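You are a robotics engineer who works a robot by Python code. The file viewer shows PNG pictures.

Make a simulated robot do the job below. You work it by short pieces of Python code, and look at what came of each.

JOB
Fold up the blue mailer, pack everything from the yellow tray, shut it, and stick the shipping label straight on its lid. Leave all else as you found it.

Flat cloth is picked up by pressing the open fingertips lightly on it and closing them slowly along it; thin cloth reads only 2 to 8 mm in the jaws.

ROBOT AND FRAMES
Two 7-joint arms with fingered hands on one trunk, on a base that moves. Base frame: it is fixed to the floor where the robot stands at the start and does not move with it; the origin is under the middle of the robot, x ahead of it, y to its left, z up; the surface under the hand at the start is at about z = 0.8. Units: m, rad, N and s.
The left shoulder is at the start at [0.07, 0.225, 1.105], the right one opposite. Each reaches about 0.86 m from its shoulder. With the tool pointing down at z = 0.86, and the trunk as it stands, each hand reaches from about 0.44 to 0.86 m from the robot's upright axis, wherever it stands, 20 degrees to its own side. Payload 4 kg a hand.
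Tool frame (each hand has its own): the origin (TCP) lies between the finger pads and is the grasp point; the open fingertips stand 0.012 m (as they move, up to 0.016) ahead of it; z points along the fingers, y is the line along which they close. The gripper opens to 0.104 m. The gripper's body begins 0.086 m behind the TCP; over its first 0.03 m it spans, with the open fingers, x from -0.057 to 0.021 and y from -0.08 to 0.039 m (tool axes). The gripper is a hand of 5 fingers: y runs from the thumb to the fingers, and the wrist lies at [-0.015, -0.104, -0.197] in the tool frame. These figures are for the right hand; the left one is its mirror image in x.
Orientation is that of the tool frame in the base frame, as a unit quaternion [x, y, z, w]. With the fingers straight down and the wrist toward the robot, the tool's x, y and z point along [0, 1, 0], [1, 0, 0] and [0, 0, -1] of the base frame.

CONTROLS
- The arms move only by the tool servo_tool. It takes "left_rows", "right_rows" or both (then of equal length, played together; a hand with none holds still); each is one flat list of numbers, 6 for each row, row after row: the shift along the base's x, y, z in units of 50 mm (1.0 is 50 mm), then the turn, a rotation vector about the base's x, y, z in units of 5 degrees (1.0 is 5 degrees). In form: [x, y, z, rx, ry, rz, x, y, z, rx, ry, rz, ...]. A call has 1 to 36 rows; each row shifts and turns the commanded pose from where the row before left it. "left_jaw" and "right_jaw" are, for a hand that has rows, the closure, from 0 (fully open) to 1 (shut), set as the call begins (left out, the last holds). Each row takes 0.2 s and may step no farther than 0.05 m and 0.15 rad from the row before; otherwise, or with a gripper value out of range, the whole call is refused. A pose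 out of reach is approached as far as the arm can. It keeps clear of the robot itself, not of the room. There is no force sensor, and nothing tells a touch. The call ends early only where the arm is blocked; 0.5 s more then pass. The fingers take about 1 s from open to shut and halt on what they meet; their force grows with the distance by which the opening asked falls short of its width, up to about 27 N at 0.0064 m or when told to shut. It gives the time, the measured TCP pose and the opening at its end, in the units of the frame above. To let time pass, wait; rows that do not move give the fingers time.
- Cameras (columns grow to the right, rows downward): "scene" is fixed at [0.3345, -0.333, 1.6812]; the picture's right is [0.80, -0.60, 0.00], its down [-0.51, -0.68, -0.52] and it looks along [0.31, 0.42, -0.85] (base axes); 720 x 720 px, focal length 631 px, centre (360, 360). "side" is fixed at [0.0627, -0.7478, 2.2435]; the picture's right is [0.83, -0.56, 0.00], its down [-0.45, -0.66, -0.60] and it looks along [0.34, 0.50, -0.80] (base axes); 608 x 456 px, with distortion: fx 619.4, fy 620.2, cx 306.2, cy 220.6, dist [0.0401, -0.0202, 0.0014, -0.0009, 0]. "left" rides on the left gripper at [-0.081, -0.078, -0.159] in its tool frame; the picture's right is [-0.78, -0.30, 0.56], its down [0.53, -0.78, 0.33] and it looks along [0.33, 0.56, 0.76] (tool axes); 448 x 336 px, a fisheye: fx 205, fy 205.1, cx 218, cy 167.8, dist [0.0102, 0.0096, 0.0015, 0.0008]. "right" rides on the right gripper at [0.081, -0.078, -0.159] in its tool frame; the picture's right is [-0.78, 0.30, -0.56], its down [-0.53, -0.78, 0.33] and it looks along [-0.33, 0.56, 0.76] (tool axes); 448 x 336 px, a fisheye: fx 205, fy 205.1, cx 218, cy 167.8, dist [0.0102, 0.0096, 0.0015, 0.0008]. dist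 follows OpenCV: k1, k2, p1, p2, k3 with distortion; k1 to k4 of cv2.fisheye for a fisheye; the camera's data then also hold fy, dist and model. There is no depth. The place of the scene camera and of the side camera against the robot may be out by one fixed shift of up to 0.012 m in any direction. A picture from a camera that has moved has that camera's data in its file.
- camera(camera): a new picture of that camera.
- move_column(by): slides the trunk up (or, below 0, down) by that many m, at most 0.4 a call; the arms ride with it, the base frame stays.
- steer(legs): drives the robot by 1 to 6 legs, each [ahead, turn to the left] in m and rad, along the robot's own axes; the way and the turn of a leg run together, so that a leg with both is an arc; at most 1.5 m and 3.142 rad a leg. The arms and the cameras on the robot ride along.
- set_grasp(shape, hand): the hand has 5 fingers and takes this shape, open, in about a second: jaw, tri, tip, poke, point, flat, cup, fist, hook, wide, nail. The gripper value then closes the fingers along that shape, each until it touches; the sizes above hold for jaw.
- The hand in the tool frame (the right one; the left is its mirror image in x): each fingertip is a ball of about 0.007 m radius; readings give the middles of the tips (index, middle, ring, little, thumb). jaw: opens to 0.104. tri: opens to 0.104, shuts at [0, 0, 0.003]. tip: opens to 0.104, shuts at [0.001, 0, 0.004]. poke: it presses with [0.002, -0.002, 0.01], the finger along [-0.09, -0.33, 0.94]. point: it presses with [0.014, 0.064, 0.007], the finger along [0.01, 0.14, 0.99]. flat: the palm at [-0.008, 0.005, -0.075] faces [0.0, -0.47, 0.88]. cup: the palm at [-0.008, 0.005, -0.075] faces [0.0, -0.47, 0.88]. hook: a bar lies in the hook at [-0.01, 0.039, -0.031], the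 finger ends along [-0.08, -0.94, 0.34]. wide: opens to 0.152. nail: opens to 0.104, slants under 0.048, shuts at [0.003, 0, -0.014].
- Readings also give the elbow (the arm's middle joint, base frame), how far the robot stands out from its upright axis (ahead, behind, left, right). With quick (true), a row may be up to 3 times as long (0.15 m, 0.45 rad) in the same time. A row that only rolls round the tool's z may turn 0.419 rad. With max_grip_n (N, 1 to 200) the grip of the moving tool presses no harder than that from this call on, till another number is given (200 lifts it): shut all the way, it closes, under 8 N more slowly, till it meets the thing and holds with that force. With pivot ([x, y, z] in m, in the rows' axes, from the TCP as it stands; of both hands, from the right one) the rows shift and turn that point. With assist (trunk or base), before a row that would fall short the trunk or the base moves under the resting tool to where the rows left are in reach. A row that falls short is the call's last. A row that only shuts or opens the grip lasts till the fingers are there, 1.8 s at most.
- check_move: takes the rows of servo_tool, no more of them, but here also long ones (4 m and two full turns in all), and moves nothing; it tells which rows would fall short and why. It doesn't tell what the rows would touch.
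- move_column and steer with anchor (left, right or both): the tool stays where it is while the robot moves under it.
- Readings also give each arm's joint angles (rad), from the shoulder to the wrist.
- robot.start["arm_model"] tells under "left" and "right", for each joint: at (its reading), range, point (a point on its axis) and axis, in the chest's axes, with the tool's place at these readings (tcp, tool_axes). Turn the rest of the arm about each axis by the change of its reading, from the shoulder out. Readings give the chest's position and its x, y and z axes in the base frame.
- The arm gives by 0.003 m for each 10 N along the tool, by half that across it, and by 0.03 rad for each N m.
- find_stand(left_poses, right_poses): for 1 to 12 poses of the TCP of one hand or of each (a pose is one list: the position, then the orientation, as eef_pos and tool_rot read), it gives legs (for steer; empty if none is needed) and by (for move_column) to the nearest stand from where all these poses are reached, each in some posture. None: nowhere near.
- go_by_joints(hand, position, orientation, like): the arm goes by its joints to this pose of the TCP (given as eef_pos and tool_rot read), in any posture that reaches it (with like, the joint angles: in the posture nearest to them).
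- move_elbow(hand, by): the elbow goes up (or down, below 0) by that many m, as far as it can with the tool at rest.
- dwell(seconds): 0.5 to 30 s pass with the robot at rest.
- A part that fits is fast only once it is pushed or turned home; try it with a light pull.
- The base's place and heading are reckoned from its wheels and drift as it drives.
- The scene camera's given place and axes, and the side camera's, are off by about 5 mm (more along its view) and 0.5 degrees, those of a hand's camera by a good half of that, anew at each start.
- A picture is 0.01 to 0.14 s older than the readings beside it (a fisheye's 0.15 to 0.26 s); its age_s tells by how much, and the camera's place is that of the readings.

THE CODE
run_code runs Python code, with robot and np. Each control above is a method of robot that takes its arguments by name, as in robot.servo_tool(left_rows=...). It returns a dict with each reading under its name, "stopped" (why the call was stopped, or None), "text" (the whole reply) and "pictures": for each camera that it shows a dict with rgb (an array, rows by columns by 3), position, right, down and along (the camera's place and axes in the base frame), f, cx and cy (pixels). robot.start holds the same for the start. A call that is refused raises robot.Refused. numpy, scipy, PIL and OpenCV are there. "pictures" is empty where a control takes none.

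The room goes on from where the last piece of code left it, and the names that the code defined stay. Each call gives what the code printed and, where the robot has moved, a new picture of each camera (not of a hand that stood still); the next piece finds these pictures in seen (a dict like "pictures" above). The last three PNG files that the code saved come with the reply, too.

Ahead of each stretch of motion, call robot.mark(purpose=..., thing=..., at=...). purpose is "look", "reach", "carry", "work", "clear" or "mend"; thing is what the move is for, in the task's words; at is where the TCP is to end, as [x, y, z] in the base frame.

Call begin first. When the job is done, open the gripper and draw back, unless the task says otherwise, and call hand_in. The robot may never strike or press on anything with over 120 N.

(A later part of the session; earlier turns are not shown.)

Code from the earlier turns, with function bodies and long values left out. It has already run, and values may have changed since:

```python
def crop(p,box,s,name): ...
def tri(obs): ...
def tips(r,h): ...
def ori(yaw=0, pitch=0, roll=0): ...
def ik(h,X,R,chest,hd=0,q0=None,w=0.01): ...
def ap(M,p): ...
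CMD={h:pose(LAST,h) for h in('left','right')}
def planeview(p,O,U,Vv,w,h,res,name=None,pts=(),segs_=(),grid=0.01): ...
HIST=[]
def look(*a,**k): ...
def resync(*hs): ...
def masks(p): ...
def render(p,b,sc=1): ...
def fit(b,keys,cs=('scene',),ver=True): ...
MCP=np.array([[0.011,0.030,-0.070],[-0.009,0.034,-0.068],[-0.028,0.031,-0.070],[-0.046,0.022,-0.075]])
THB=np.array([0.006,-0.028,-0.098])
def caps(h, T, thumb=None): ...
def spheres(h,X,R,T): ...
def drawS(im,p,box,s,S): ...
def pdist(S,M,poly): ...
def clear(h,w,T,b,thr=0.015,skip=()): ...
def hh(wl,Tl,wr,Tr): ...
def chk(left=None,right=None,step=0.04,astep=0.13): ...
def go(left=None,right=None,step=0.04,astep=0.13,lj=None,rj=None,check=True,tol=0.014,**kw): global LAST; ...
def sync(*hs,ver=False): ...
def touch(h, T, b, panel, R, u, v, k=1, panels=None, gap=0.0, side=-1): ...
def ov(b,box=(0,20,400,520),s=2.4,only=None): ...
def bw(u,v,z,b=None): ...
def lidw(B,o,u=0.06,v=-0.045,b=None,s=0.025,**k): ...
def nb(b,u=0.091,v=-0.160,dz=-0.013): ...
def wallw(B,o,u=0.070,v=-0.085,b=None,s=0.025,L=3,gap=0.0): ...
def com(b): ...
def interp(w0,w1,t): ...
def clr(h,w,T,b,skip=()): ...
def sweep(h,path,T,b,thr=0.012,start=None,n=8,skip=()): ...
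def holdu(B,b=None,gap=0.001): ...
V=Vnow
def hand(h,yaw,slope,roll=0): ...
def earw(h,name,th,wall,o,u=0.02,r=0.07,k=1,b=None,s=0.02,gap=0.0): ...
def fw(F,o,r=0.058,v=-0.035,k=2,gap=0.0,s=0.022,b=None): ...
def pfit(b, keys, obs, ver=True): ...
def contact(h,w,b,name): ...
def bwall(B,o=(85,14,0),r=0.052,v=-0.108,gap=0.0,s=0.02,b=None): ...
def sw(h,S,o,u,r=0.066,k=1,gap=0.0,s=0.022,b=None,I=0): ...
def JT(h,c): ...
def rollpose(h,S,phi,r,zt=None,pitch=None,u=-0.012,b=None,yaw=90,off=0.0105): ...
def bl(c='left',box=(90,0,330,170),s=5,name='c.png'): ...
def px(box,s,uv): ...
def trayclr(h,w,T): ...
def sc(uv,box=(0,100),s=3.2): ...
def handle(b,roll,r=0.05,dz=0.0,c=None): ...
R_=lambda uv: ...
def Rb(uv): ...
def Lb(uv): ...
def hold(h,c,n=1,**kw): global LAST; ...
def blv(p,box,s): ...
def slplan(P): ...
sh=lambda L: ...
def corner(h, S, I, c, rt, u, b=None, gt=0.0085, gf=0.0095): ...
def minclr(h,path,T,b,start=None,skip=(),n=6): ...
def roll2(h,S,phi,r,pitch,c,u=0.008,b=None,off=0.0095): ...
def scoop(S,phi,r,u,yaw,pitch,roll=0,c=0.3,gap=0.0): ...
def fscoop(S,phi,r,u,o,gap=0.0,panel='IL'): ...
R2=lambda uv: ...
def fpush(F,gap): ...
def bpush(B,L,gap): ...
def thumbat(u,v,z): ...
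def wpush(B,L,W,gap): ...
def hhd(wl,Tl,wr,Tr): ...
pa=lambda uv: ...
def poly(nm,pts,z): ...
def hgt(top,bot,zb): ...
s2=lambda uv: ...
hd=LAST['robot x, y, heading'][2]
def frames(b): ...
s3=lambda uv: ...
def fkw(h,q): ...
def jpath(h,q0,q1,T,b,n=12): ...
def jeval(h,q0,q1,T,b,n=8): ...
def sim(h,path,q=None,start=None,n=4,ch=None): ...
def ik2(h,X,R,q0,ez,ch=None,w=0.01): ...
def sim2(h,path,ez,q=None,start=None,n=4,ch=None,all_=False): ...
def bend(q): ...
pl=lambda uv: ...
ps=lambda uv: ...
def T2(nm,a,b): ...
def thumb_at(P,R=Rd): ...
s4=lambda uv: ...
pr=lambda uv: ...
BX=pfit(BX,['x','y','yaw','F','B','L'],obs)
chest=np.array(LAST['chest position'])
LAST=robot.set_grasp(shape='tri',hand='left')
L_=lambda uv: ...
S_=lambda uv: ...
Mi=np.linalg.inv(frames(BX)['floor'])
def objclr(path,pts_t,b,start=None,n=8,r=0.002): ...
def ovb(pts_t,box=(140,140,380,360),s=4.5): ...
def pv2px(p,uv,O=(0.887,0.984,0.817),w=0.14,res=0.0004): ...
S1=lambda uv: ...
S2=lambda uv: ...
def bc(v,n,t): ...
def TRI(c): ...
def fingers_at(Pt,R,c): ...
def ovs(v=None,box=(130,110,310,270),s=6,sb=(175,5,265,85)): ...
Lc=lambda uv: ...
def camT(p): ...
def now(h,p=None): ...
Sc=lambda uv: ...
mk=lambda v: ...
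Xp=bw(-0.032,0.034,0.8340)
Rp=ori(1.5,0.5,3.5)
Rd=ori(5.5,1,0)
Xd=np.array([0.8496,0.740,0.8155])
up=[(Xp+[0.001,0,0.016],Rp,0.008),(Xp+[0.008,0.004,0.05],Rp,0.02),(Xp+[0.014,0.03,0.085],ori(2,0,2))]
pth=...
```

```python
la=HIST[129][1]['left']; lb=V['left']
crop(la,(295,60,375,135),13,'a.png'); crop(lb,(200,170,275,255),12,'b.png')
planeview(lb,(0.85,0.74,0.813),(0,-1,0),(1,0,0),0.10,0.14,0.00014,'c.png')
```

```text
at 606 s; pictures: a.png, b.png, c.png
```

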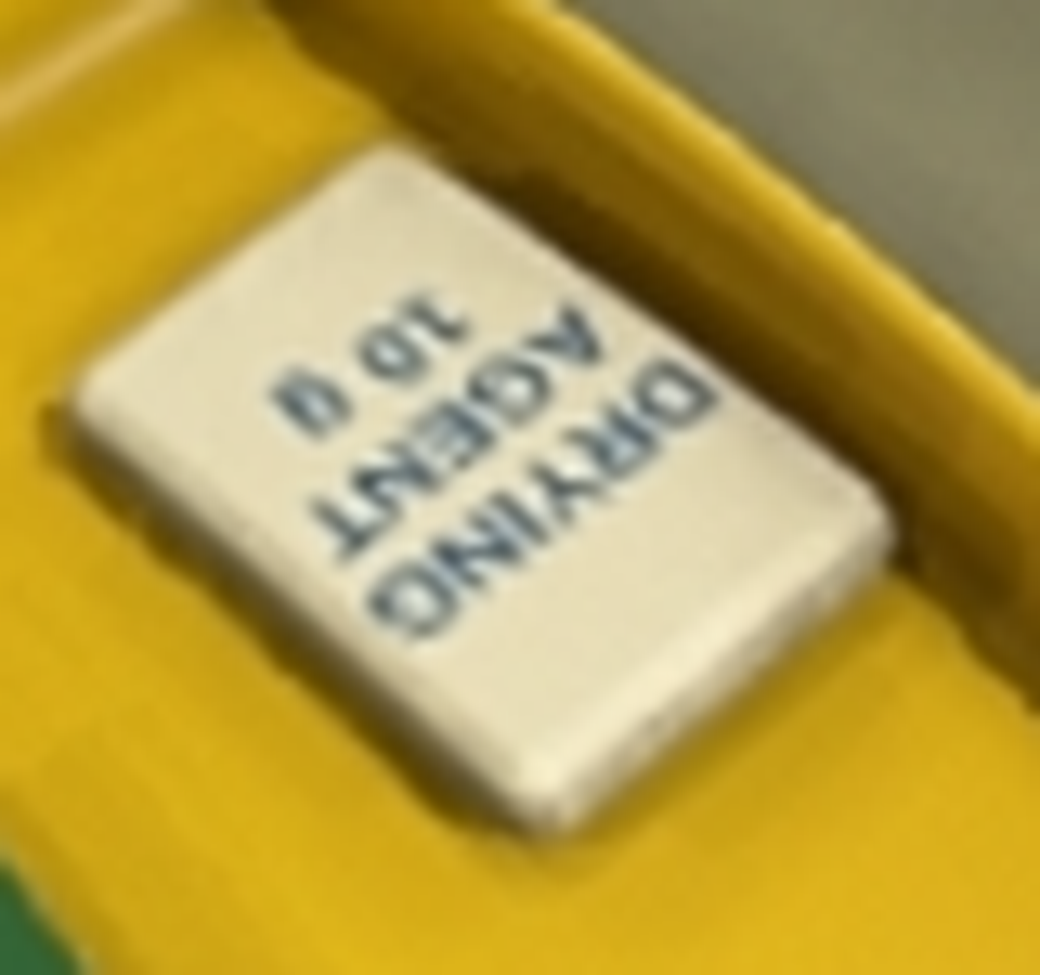

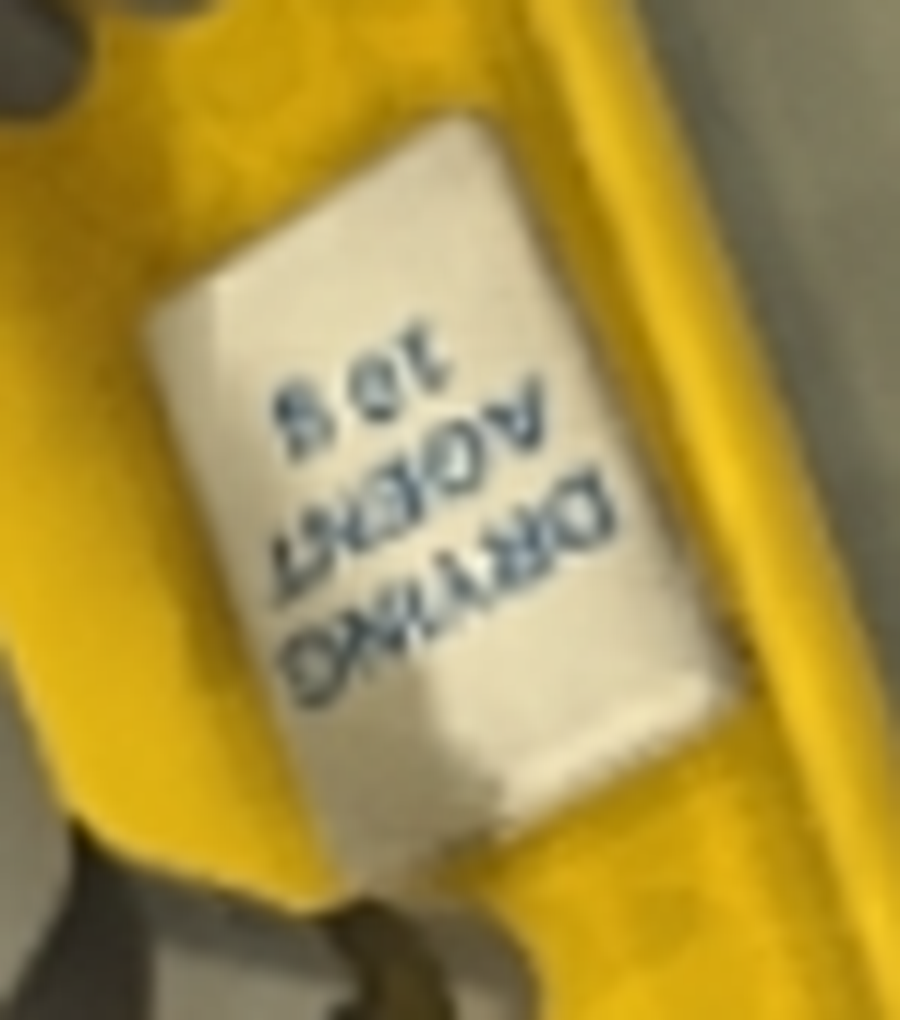

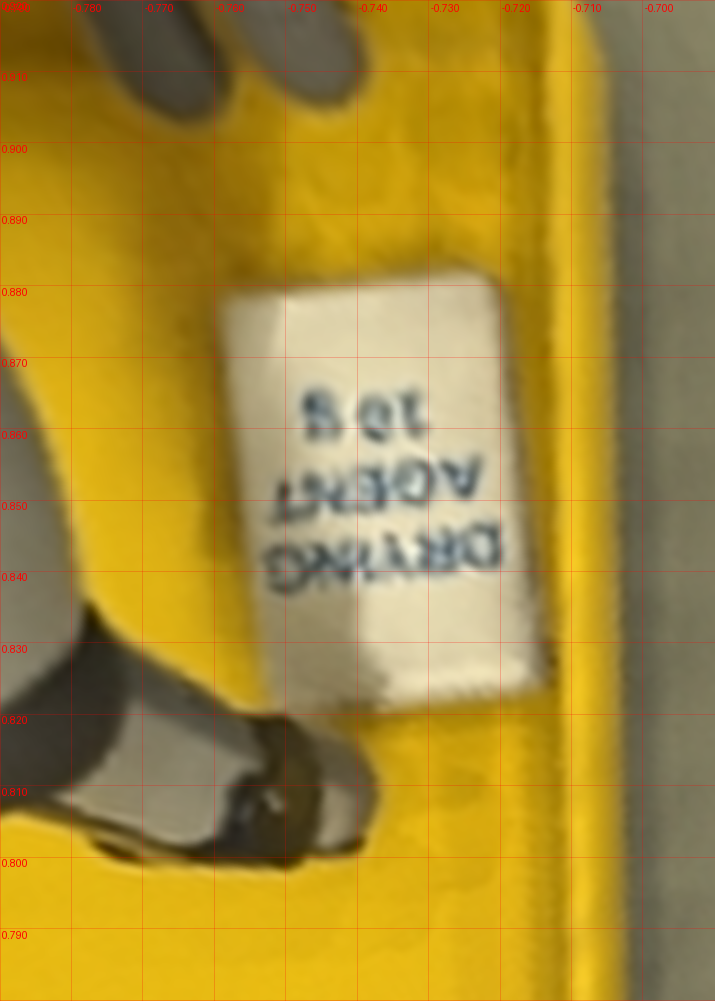

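```python
for a,b in [((310,403),(303,418)),((678,395),(590,510)),((410,605),(310,672)),((388,355),(378,392))]:
    X,e=tri([(la,px((295,60,375,135),13,a)),(lb,px((200,170,275,255),12,b))]); print(X,np.round(e,1).ravel())
print(now('left')[0],CMD['left'][0],LAST['left_fingertips'])
```

```text
[0.8617 0.745  0.8126] [-0.3 -0.3  0.3  0.3]
[0.8434 0.7218 0.8122] [-0.3 -0.2  0.2  0.2]
[0.8399 0.7502 0.813 ] [-0.2 -0.2  0.2  0.2]
[0.861  0.7373 0.8128] [-0.1 -0.1  0.1  0.1]
[0.8521 0.7377 0.8373] [0.8496 0.74   0.8375] [[-0.0091, 0.0446, 0.0036], [0.0086, 0.0453, 0.0037], [0.0246, -0.007, -0.0554], [0.0358, -0.0082, -0.0618], [0.0, -0.0467, 0.0025]]
at 606 s; pictures: none, as the robot has not moved
```

```python
Xd=np.array([0.8503,0.7395,0.8146])
go(left=[(Xd+[0,0,0.007],Rd,0.008),(Xd,Rd,0.0035)])
X,R=now('left'); print(X); print(X+np.array(LAST['left_fingertips'])@R.T); print(tips(LAST,'left'))
look(BX); crop(V['left'],(160,130,290,280),7,'c.png')
```

```text
4 rows: every row is in reach
left t 607.7 pos [0.8513 0.7387 0.8155] err mm [ 1.  -0.8  0.9] deg [0.3 0.  0. ] gap 0.0739 q [1.382, 0.904, -1.815, 1.23, 1.073, -0.623, 0.82] el [0.4719, 0.8303, 1.1334]
[0.8503 0.7393 0.8157]
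[[0.8957 0.7347 0.8127]
 [0.8946 0.7524 0.8127]
 [0.8402 0.7626 0.8712]
 [0.8378 0.7735 0.8776]
 [0.8045 0.736  0.8116]]
[[0.8966 0.7339 0.8126]
 [0.8956 0.7516 0.8126]
 [0.841  0.7622 0.8709]
 [0.8387 0.7731 0.8773]
 [0.8055 0.7355 0.8113]]
at 608 s; pictures: scene, left, side, a.png, b.png, c.png
```

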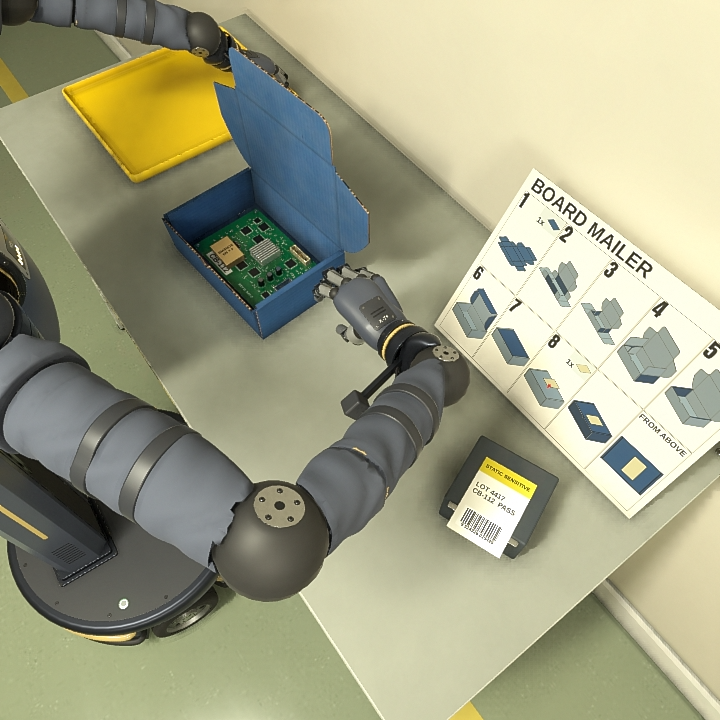

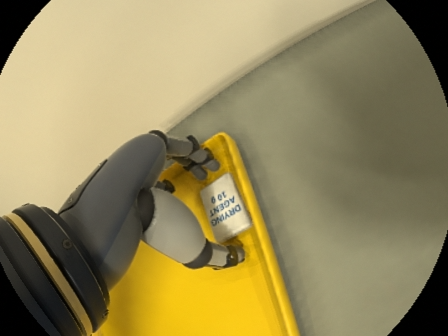

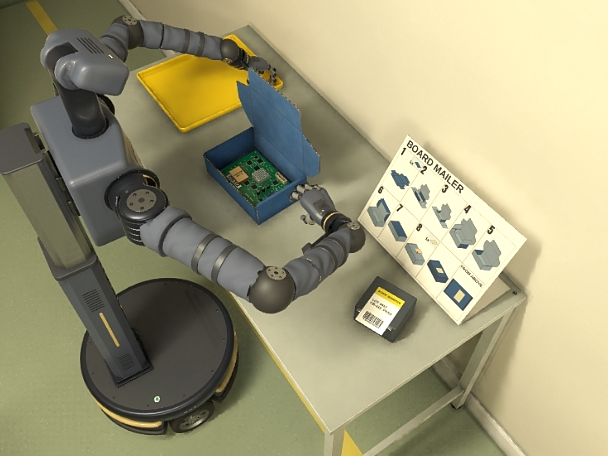

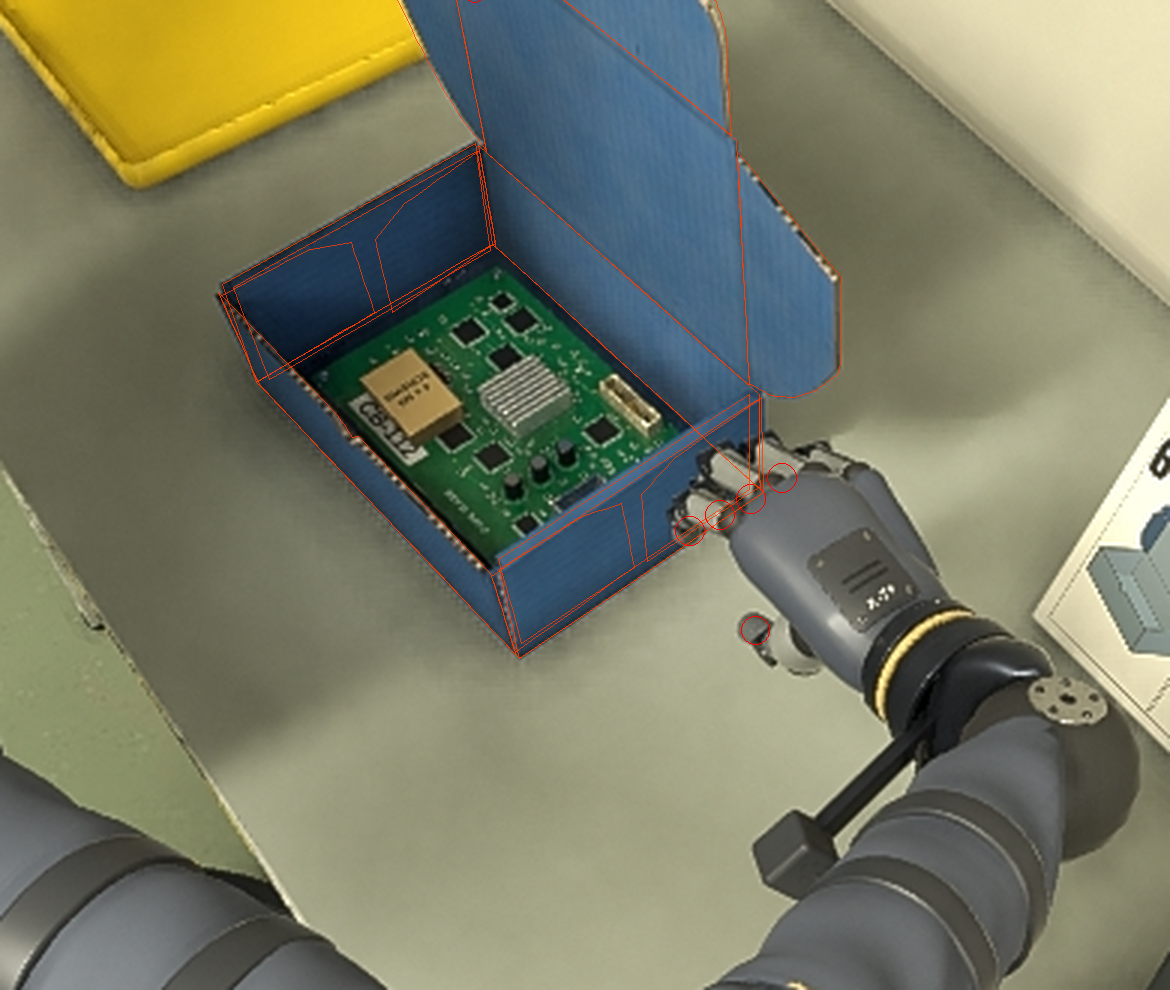

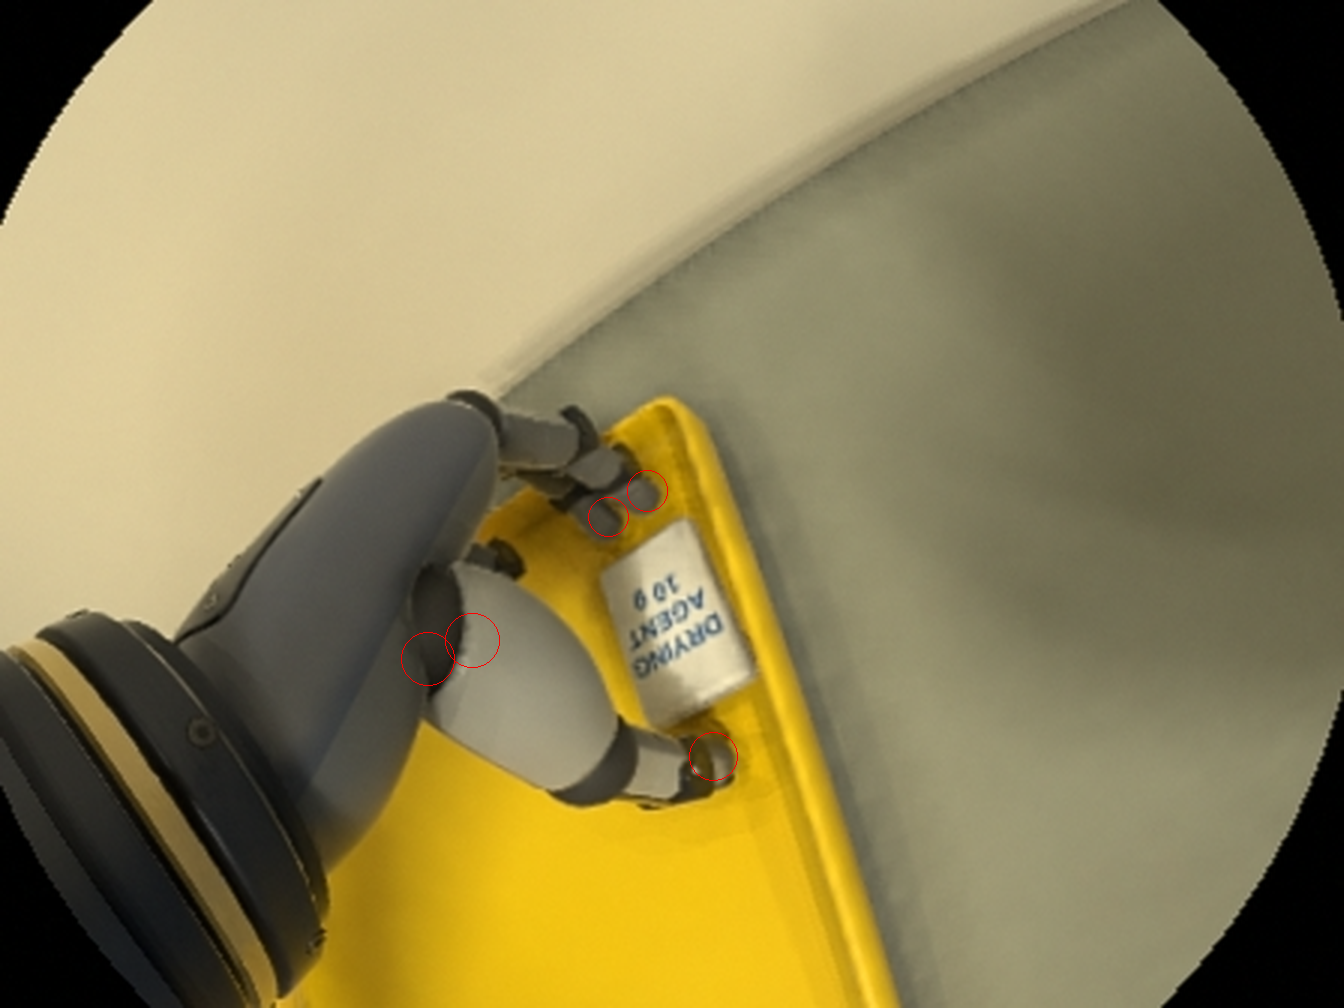

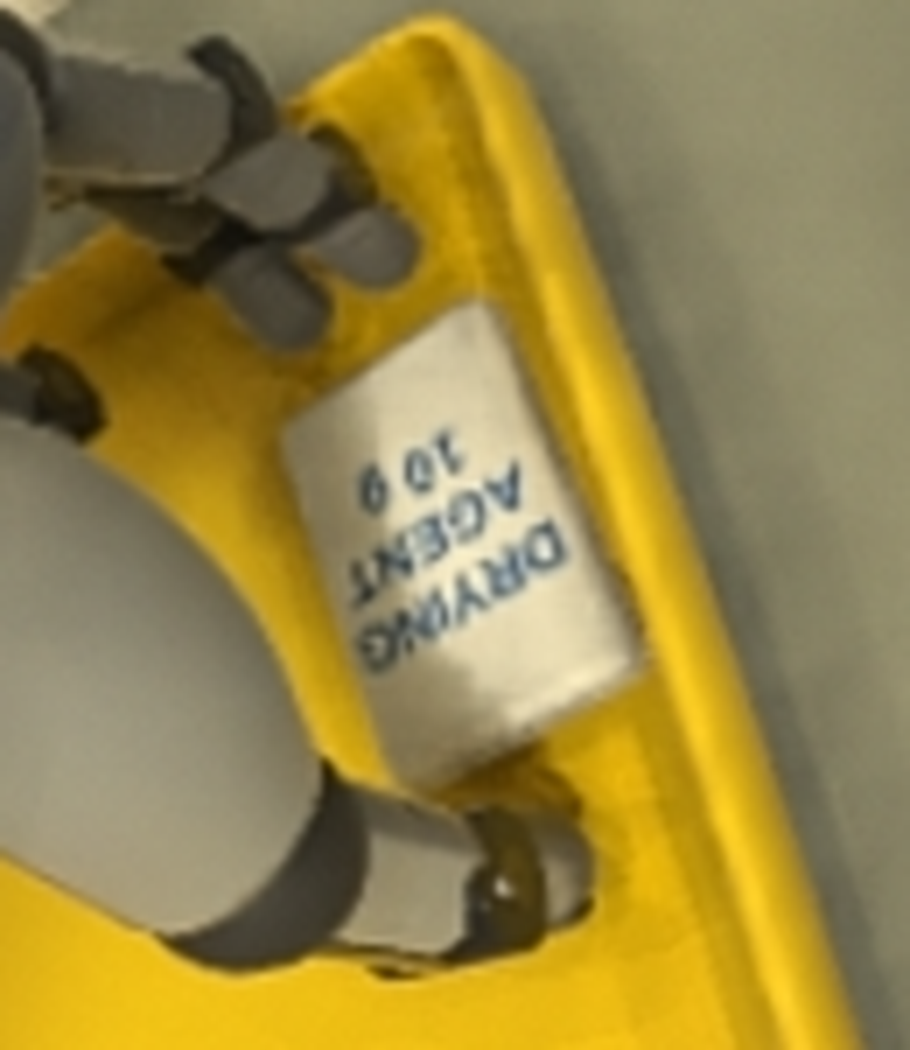

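```python
Xd=np.array([0.8510,0.7380,0.8134]); Rd=ori(5.5,0.6,0)
go(left=[(Xd,Rd,0.004)],lj=1.0,max_grip_n=6)
print(LAST['left_fingertips'])
hold('left',1.0,1); print(tips(LAST,'left'))
look(BX); crop(V['left'],(160,130,290,280),7,'c.png')
```

```text
1 rows: every row is in reach
left t 608.4 pos [0.8516 0.7373 0.8153] err mm [ 0.6 -0.7  1.9] deg [-0.   0.1 -0.1] gap 0.0641 q [1.382, 0.899, -1.813, 1.22, 1.1, -0.625, 0.799] el [0.473, 0.8309, 1.1341]
[[-0.0084, 0.0358, 0.0043], [0.009, 0.0369, 0.0044], [0.0246, -0.007, -0.0554], [0.0358, -0.0082, -0.0618], [0.0003, -0.0417, 0.0031]]
t 609.1 None [0.852, 0.7372, 0.8153] 0.0557 [[-0.0089, 0.0305, 0.0034], [0.0087, 0.0308, 0.0039], [0.0249, -0.0076, -0.0564], [0.0358, -0.0082, -0.0618], [-0.0001, -0.0396, 0.0036]]
[[0.8832 0.7312 0.8122]
 [0.8819 0.7488 0.8117]
 [0.8414 0.7612 0.8716]
 [0.8398 0.772  0.877 ]
 [0.8126 0.7334 0.8113]]
at 609 s; pictures: scene, left, side, a.png, b.png, c.png
```

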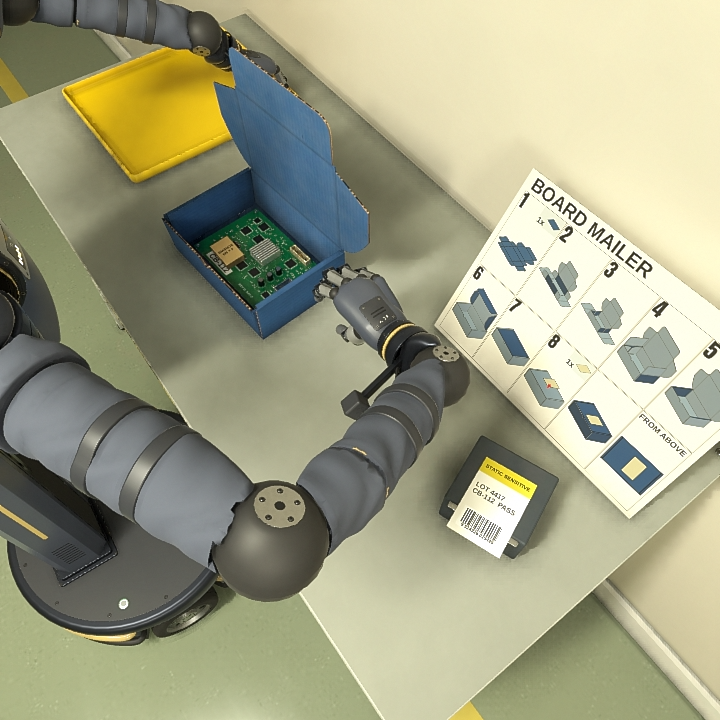

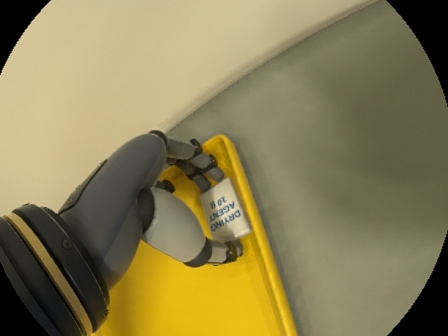

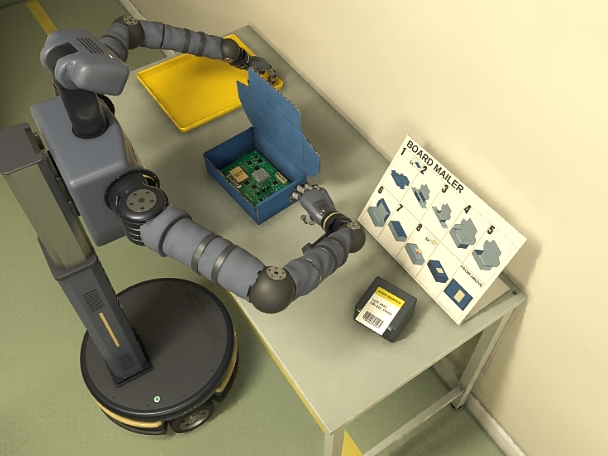

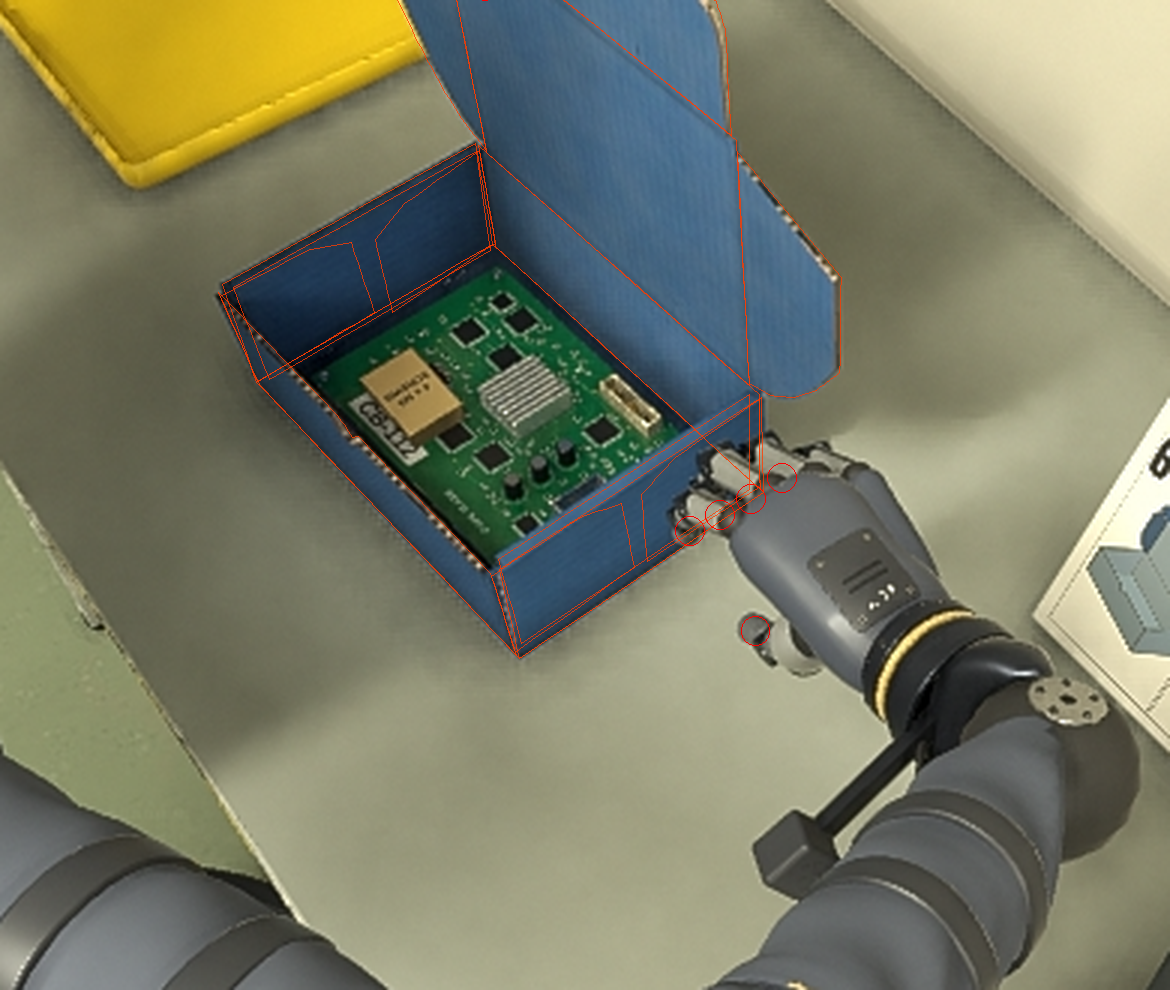

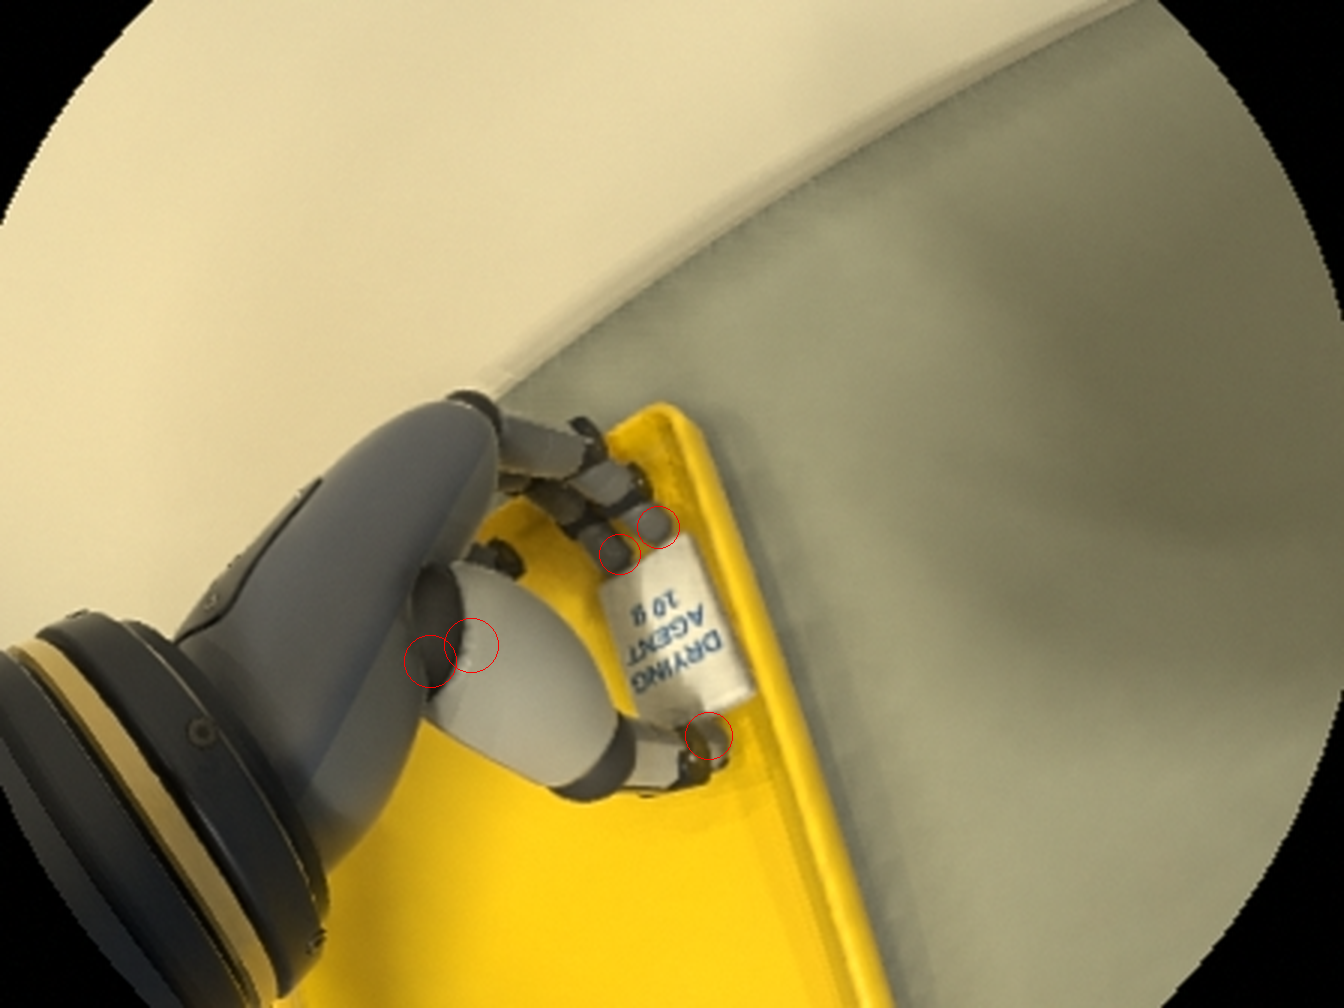

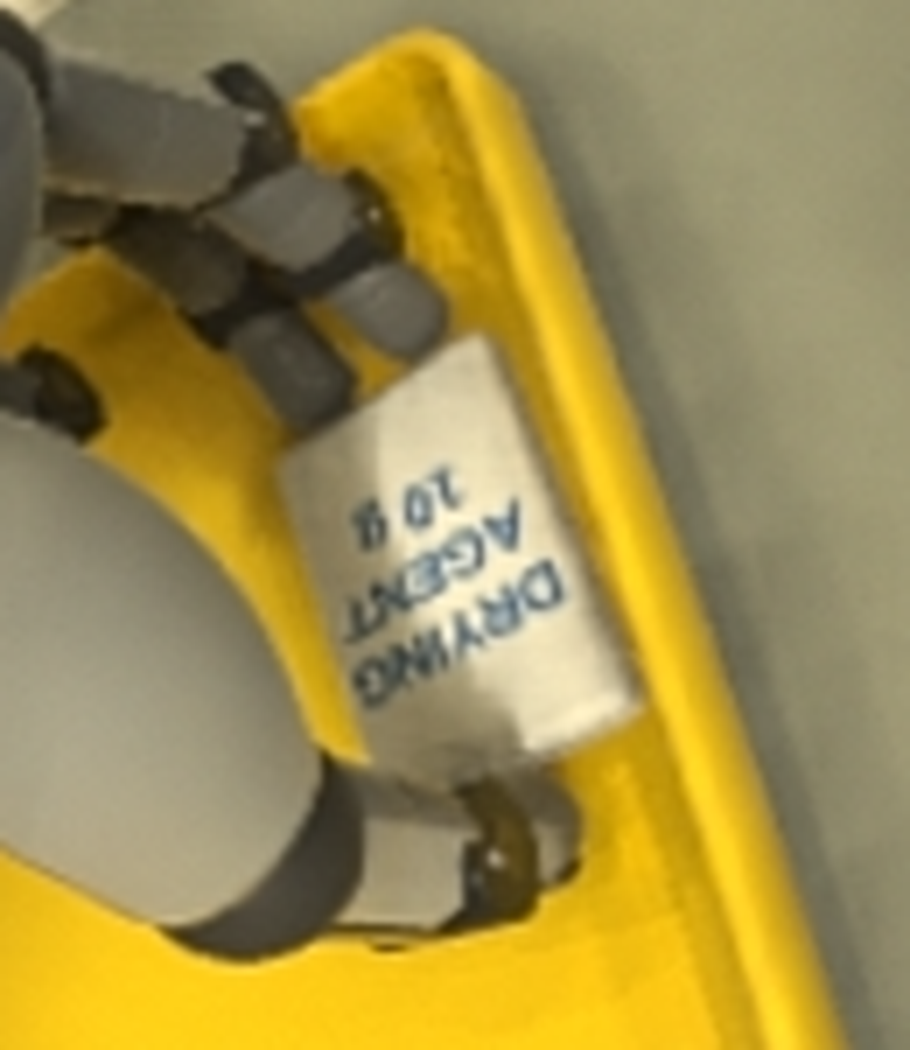

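```python
robot.mark(purpose='carry',thing='drying-agent sachet into the mailer',at=[0.625,0.455,0.833])
go(left=[(Xd+[0,0.002,0.010],Rd,0.005),(Xd+[-0.008,0.008,0.03],Rd,0.012)])
print(LAST['left_fingertips'])
look(BX); crop(V['left'],(160,130,290,280),7,'c.png')
G=frames(BX)['floor']; planeview(V['scene'],bw(0,0,0.836),-G[:3,1],G[:3,0],0.28,0.2,0.00025,'a.png',grid=0)
```

```text
5 rows: every row is in reach
left t 610.6 pos [0.844  0.7456 0.8432] err mm [ 1.  -0.4 -0.2] deg [-0.   0.1  0. ] gap 0.0518 q [1.426, 0.963, -1.794, 1.3, 1.11, -0.677, 0.778] el [0.4587, 0.8455, 1.1473]
[[-0.0089, 0.0301, 0.0042], [0.0085, 0.0302, 0.0037], [0.0248, -0.0054, -0.0648], [0.0377, -0.0049, -0.0716], [-0.0002, -0.0375, 0.0029]]
at 611 s; pictures: scene, left, side, b.png, c.png, a.png
```

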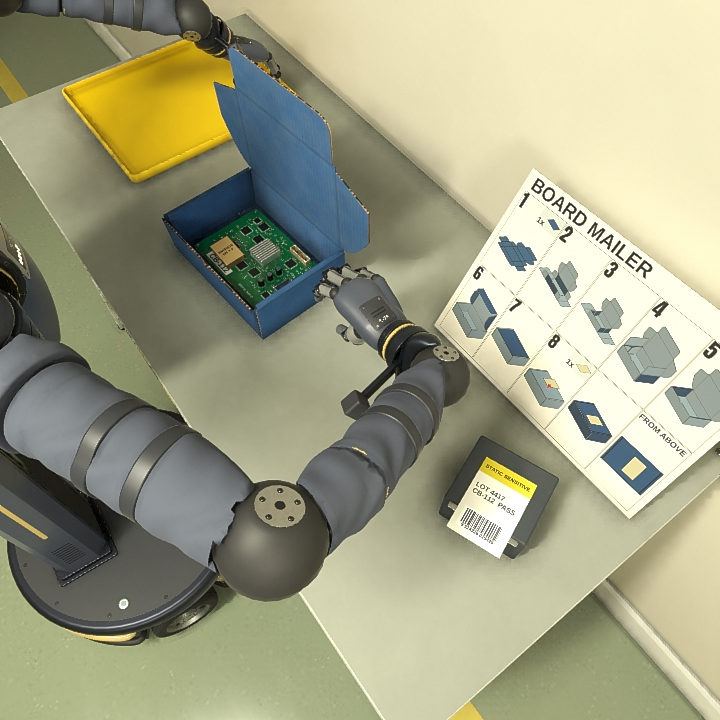

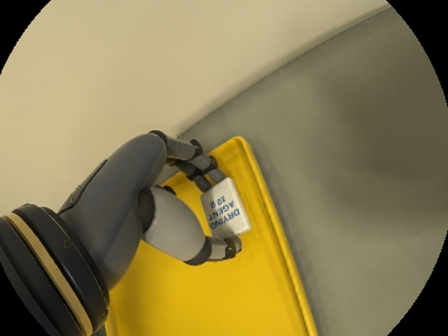

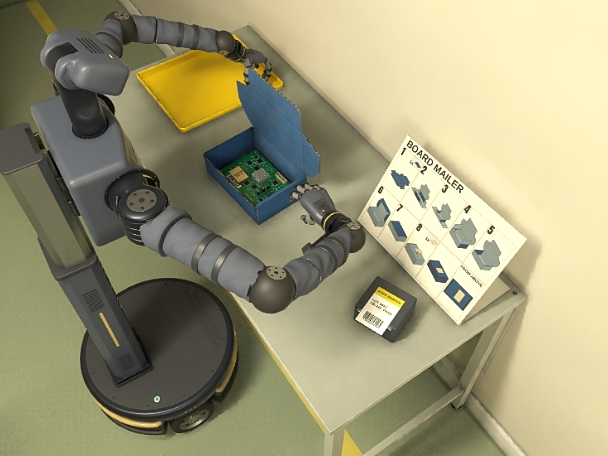

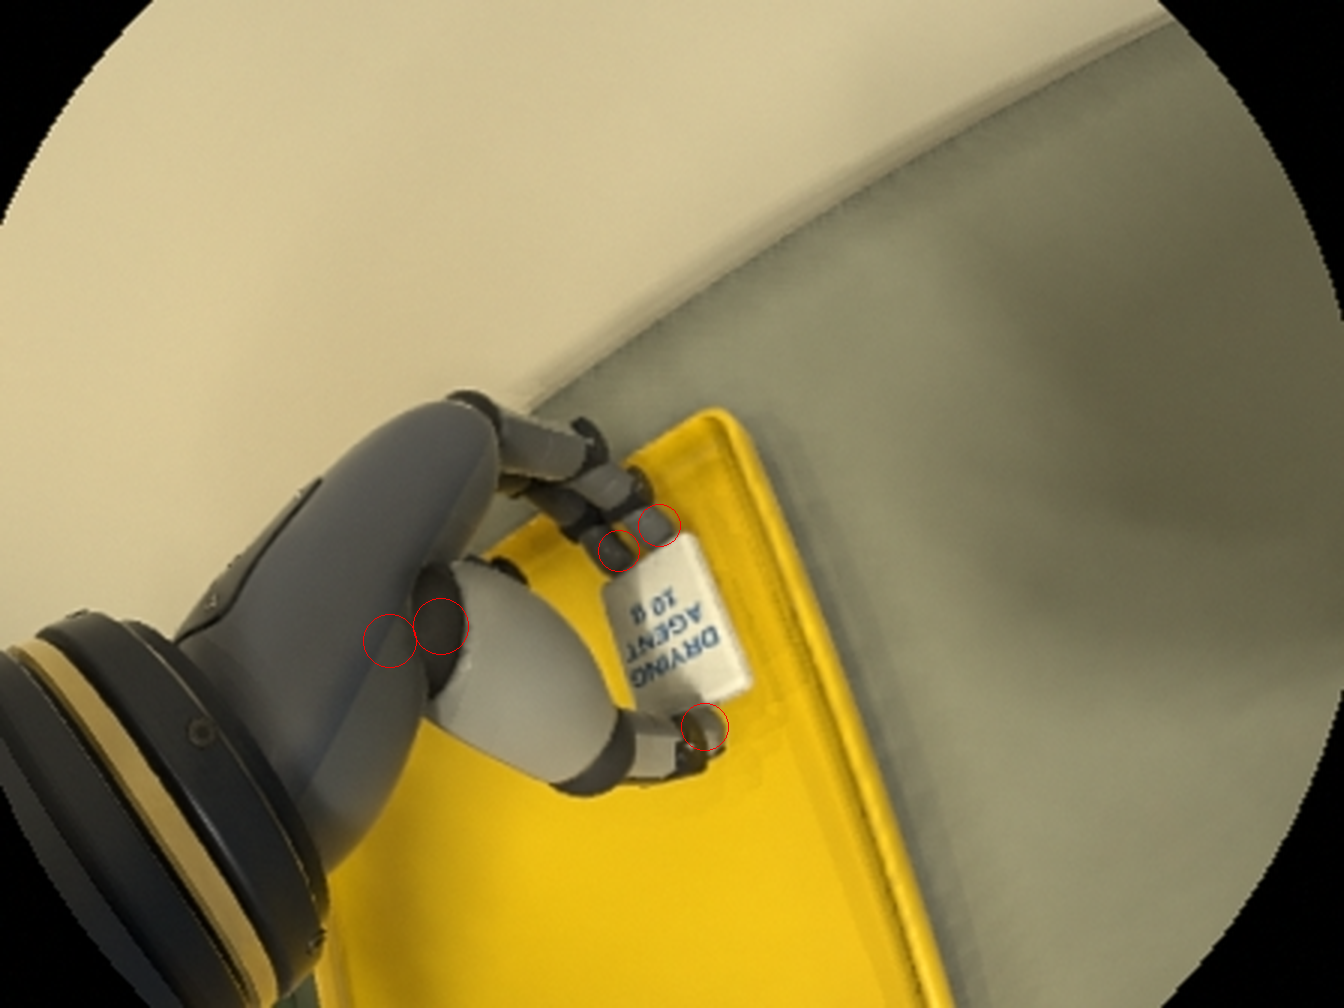

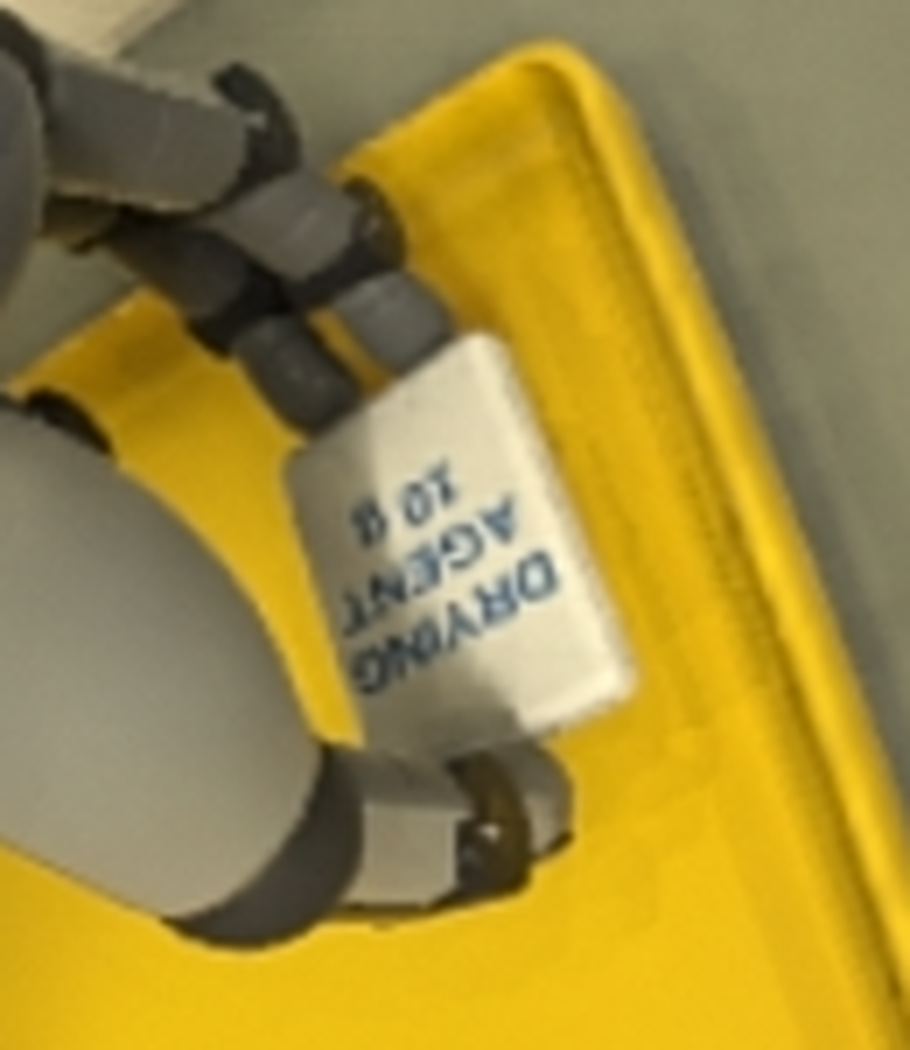

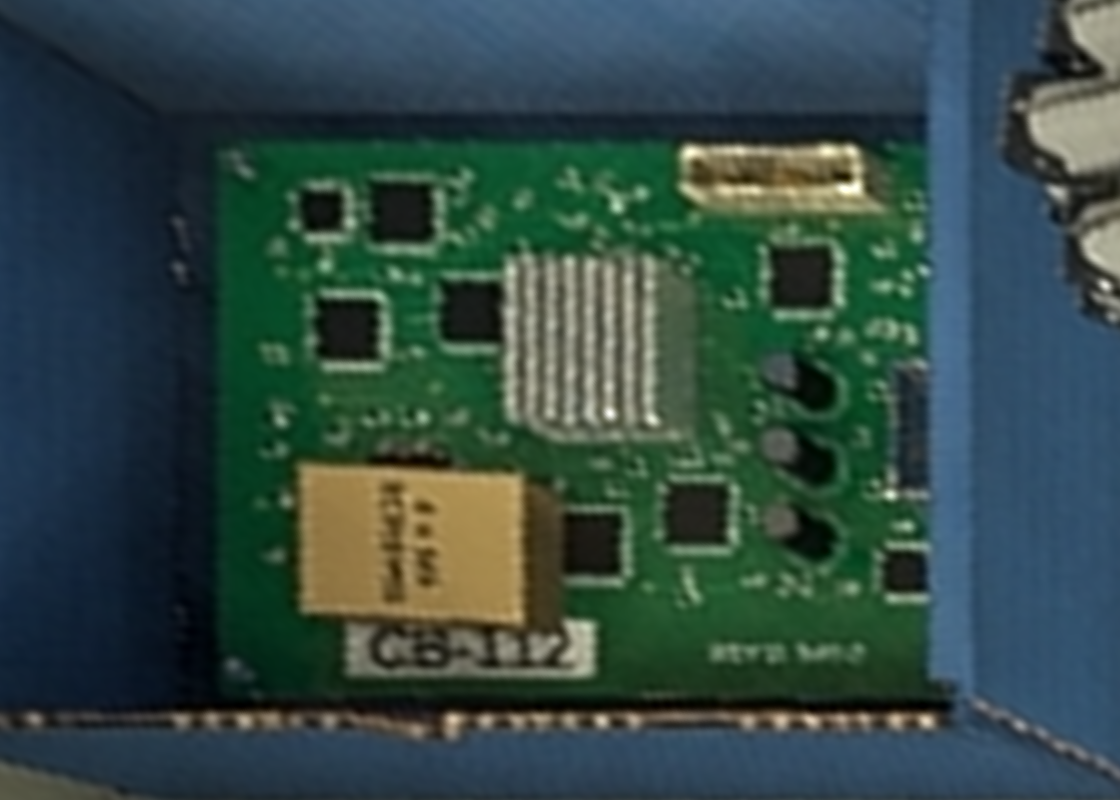

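```python
TD=np.array(LAST['left_fingertips']); TD2=TD.copy(); TD2[:2,1]+=0.004; TD2[4,1]-=0.004
for u,v,yw,p,r in [(0.024,0.060,-20,4,0),(0.022,0.066,-15,4,2),(0.02,0.074,0,3,4),(0.024,0.06,-30,4,0),(0.026,0.058,-40,3,0)]:
    R=ori(5.14+yw,p,r); X=bw(u,v,0.834)
    Tb=np.array([ap(Mi,x) for x in X+TD2@R.T]); Sb=np.array([ap(Mi,X+R@np.array([a*0.018,-0.0037+b*0.03,0.007])) for a in(-1,1) for b in(-1,1)])
    print(u,v,yw,'thumb',np.round(Tb[4,:2],3),'idx',np.round(Tb[0,:2],3),'corners',np.round(Sb[:,:2],3).tolist()); sweep('left',[(X,R)],TD2,BX,0.02,start=(X+[-0.004,0,0.07],R))
    print('   ',np.round(ik('left',X,R,chest,hd,[1.375,0.457,-1.906,2.213,0.574,-1.639,1.934])[0],2))
```

```text
0.024 0.06 -20 thumb [-0.015  0.074] idx [0.053 0.04 ] corners [[-0.013, 0.054], [0.043, 0.034], [-0.001, 0.088], [0.055, 0.068]]
l 0 [0.634 0.447 0.834] floor:th 17i@1.0 | B:f1 2i@1.0 | L:f1 3i@0.8
    [ 1.47  0.71 -1.98  2.19  0.45 -1.17  1.63]
0.022 0.066 -15 thumb [-0.018  0.077] idx [0.053 0.049] corners [[-0.015, 0.058], [0.043, 0.042], [-0.005, 0.092], [0.053, 0.077]]
l 0 [0.632 0.453 0.834] floor:th 17i@1.0 | B:f1 4i@1.0 | L:f1 5i@0.8 | EBL:f3 15i@1.0 | IL:f3 15o@1.0
    [ 1.46  0.68 -1.97  2.2   0.46 -1.29  1.69]
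0.02 0.074 0 thumb [-0.021  0.074] idx [0.054 0.065] corners [[-0.013, 0.057], [0.047, 0.056], [-0.013, 0.093], [0.047, 0.092]]
l 0 [0.629 0.461 0.834] floor:th 18i@1.0 | B:f1 5i@1.0 | L:f1 6i@0.8 | EBL:f3 5i@1.0 | SL:f3 11i@1.0 | IL:f3 5o@1.0
    [ 1.42  0.59 -1.92  2.17  0.55 -1.54  1.87]
0.024 0.06 -30 thumb [-0.012  0.08 ] idx [0.049 0.035] corners [[-0.014, 0.061], [0.038, 0.031], [0.004, 0.092], [0.056, 0.062]]
l 0 [0.634 0.447 0.834] floor:th 17i@1.0 | B:f1 5i@1.0 | L:f1 6i@0.8
    [ 1.51  0.76 -2.02  2.18  0.46 -0.99  1.48]
0.026 0.058 -40 thumb [-0.006  0.084] idx [0.047 0.029] corners [[-0.011, 0.066], [0.035, 0.027], [0.012, 0.093], [0.058, 0.055]]
l 0 [0.636 0.445 0.834] floor:th 18i@1.0 | B:f1 6i@1.0 | L:palm 7i@1.0
    [ 1.57  0.77 -2.08  2.14  0.54 -0.8   1.3 ]
at 611 s; pictures: none, as the robot has not moved
```

```python
Rp=ori(5.14-24,4,0); Xp=bw(0.0215,0.064,0.8355)
robot.mark(purpose='carry',thing='drying-agent sachet into the mailer',at=[float(x) for x in Xp])
pth=[(np.array([0.73,0.745,0.89]),ori(3,1,0)),(np.array([0.62,0.68,0.915]),ori(-3,1,0)),(np.array([0.605,0.56,0.92]),ori(-12,1,0)),(Xp+[-0.014,0.015,0.075],ori(-18,3,0)),(Xp+[-0.004,0,0.035],Rp,0.025),(Xp+[0,0,0.008],Rp,0.014),(Xp,Rp,0.004)]
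sweep('left',pth,TD,BX,0.025); sim('left',pth)
go(left=pth,step=0.04)
look(BX); ov(BX,(140,140,380,360),4.5); bl('left',(130,110,310,270),6); print(tips(LAST,'left'))
```

```text
l 0 [0.73  0.745 0.89 ] 
l 1 [0.62  0.68  0.915] 
l 2 [0.605 0.56  0.92 ] WL:f1 14i@0.8
l 3 [0.617 0.466 0.91 ] L:f1 18i@1.0 | WL:f1 19i@0.4 | EFL:th 20i@0.6 | SL:th 15i@0.6 | IL:th 14i@0.6
l 4 [0.627 0.451 0.87 ] B:f1 20i@1.0 | L:f1 11i@1.0
l 5 [0.631 0.451 0.844] B:f1 7i@1.0 | L:f1 8i@0.9 | EBL:f3 22i@1.0 | SL:f3 25i@1.0 | IL:f3 19o@1.0
l 6 [0.631 0.451 0.836] floor:th 19i@1.0 | B:f1 7i@1.0 | L:f1 9i@0.1 | EBL:f3 19i@1.0 | SL:f3 24i@0.8 | IL:f3 18o@0.8 | table:th 22@1.0
[0.73  0.745 0.89 ] [ 1.53  1.32 -1.78  1.85  0.98 -0.84  0.88] 0.0 el [0.36 0.9  1.16]
[0.62  0.68  0.915] [ 1.55  1.51 -1.76  2.32  0.86 -1.    1.02] 0.0 el [0.3  0.92 1.16]
[0.605 0.56  0.92 ] [ 1.53  1.19 -1.75  2.43  0.77 -1.17  1.25] 0.0 el [0.4  0.89 1.16]
[0.617 0.466 0.91 ] [ 1.49  0.87 -1.74  2.34  0.68 -1.25  1.38] 0.0 el [0.48 0.82 1.14]
[0.627 0.451 0.87 ] [ 1.4   0.8  -1.78  2.26  0.54 -1.21  1.42] 0.0 el [0.49 0.81 1.12]
[0.631 0.451 0.844] [ 1.34  0.79 -1.81  2.21  0.46 -1.17  1.43] 0.0 el [0.49 0.8  1.11]
[0.631 0.451 0.836] [ 1.32  0.79 -1.82  2.2   0.44 -1.16  1.44] 0.0 el [0.49 0.8  1.1 ]
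21 rows: every row is in reach
left t 615.2 pos [0.632  0.4497 0.837 ] err mm [ 0.7 -1.1  1.5] deg [-0.  -0.1  0.2] gap 0.0518 q [1.321, 0.777, -1.845, 2.183, 0.415, -1.143, 1.463] el [0.497, 0.7986, 1.111]
[[0.6579 0.4316 0.835 ]
 [0.6635 0.448  0.8355]
 [0.6304 0.4764 0.9013]
 [0.6346 0.4886 0.9081]
 [0.5967 0.4614 0.8314]]
at 615 s; pictures: scene, left, side, a.png, b.png, c.png
```

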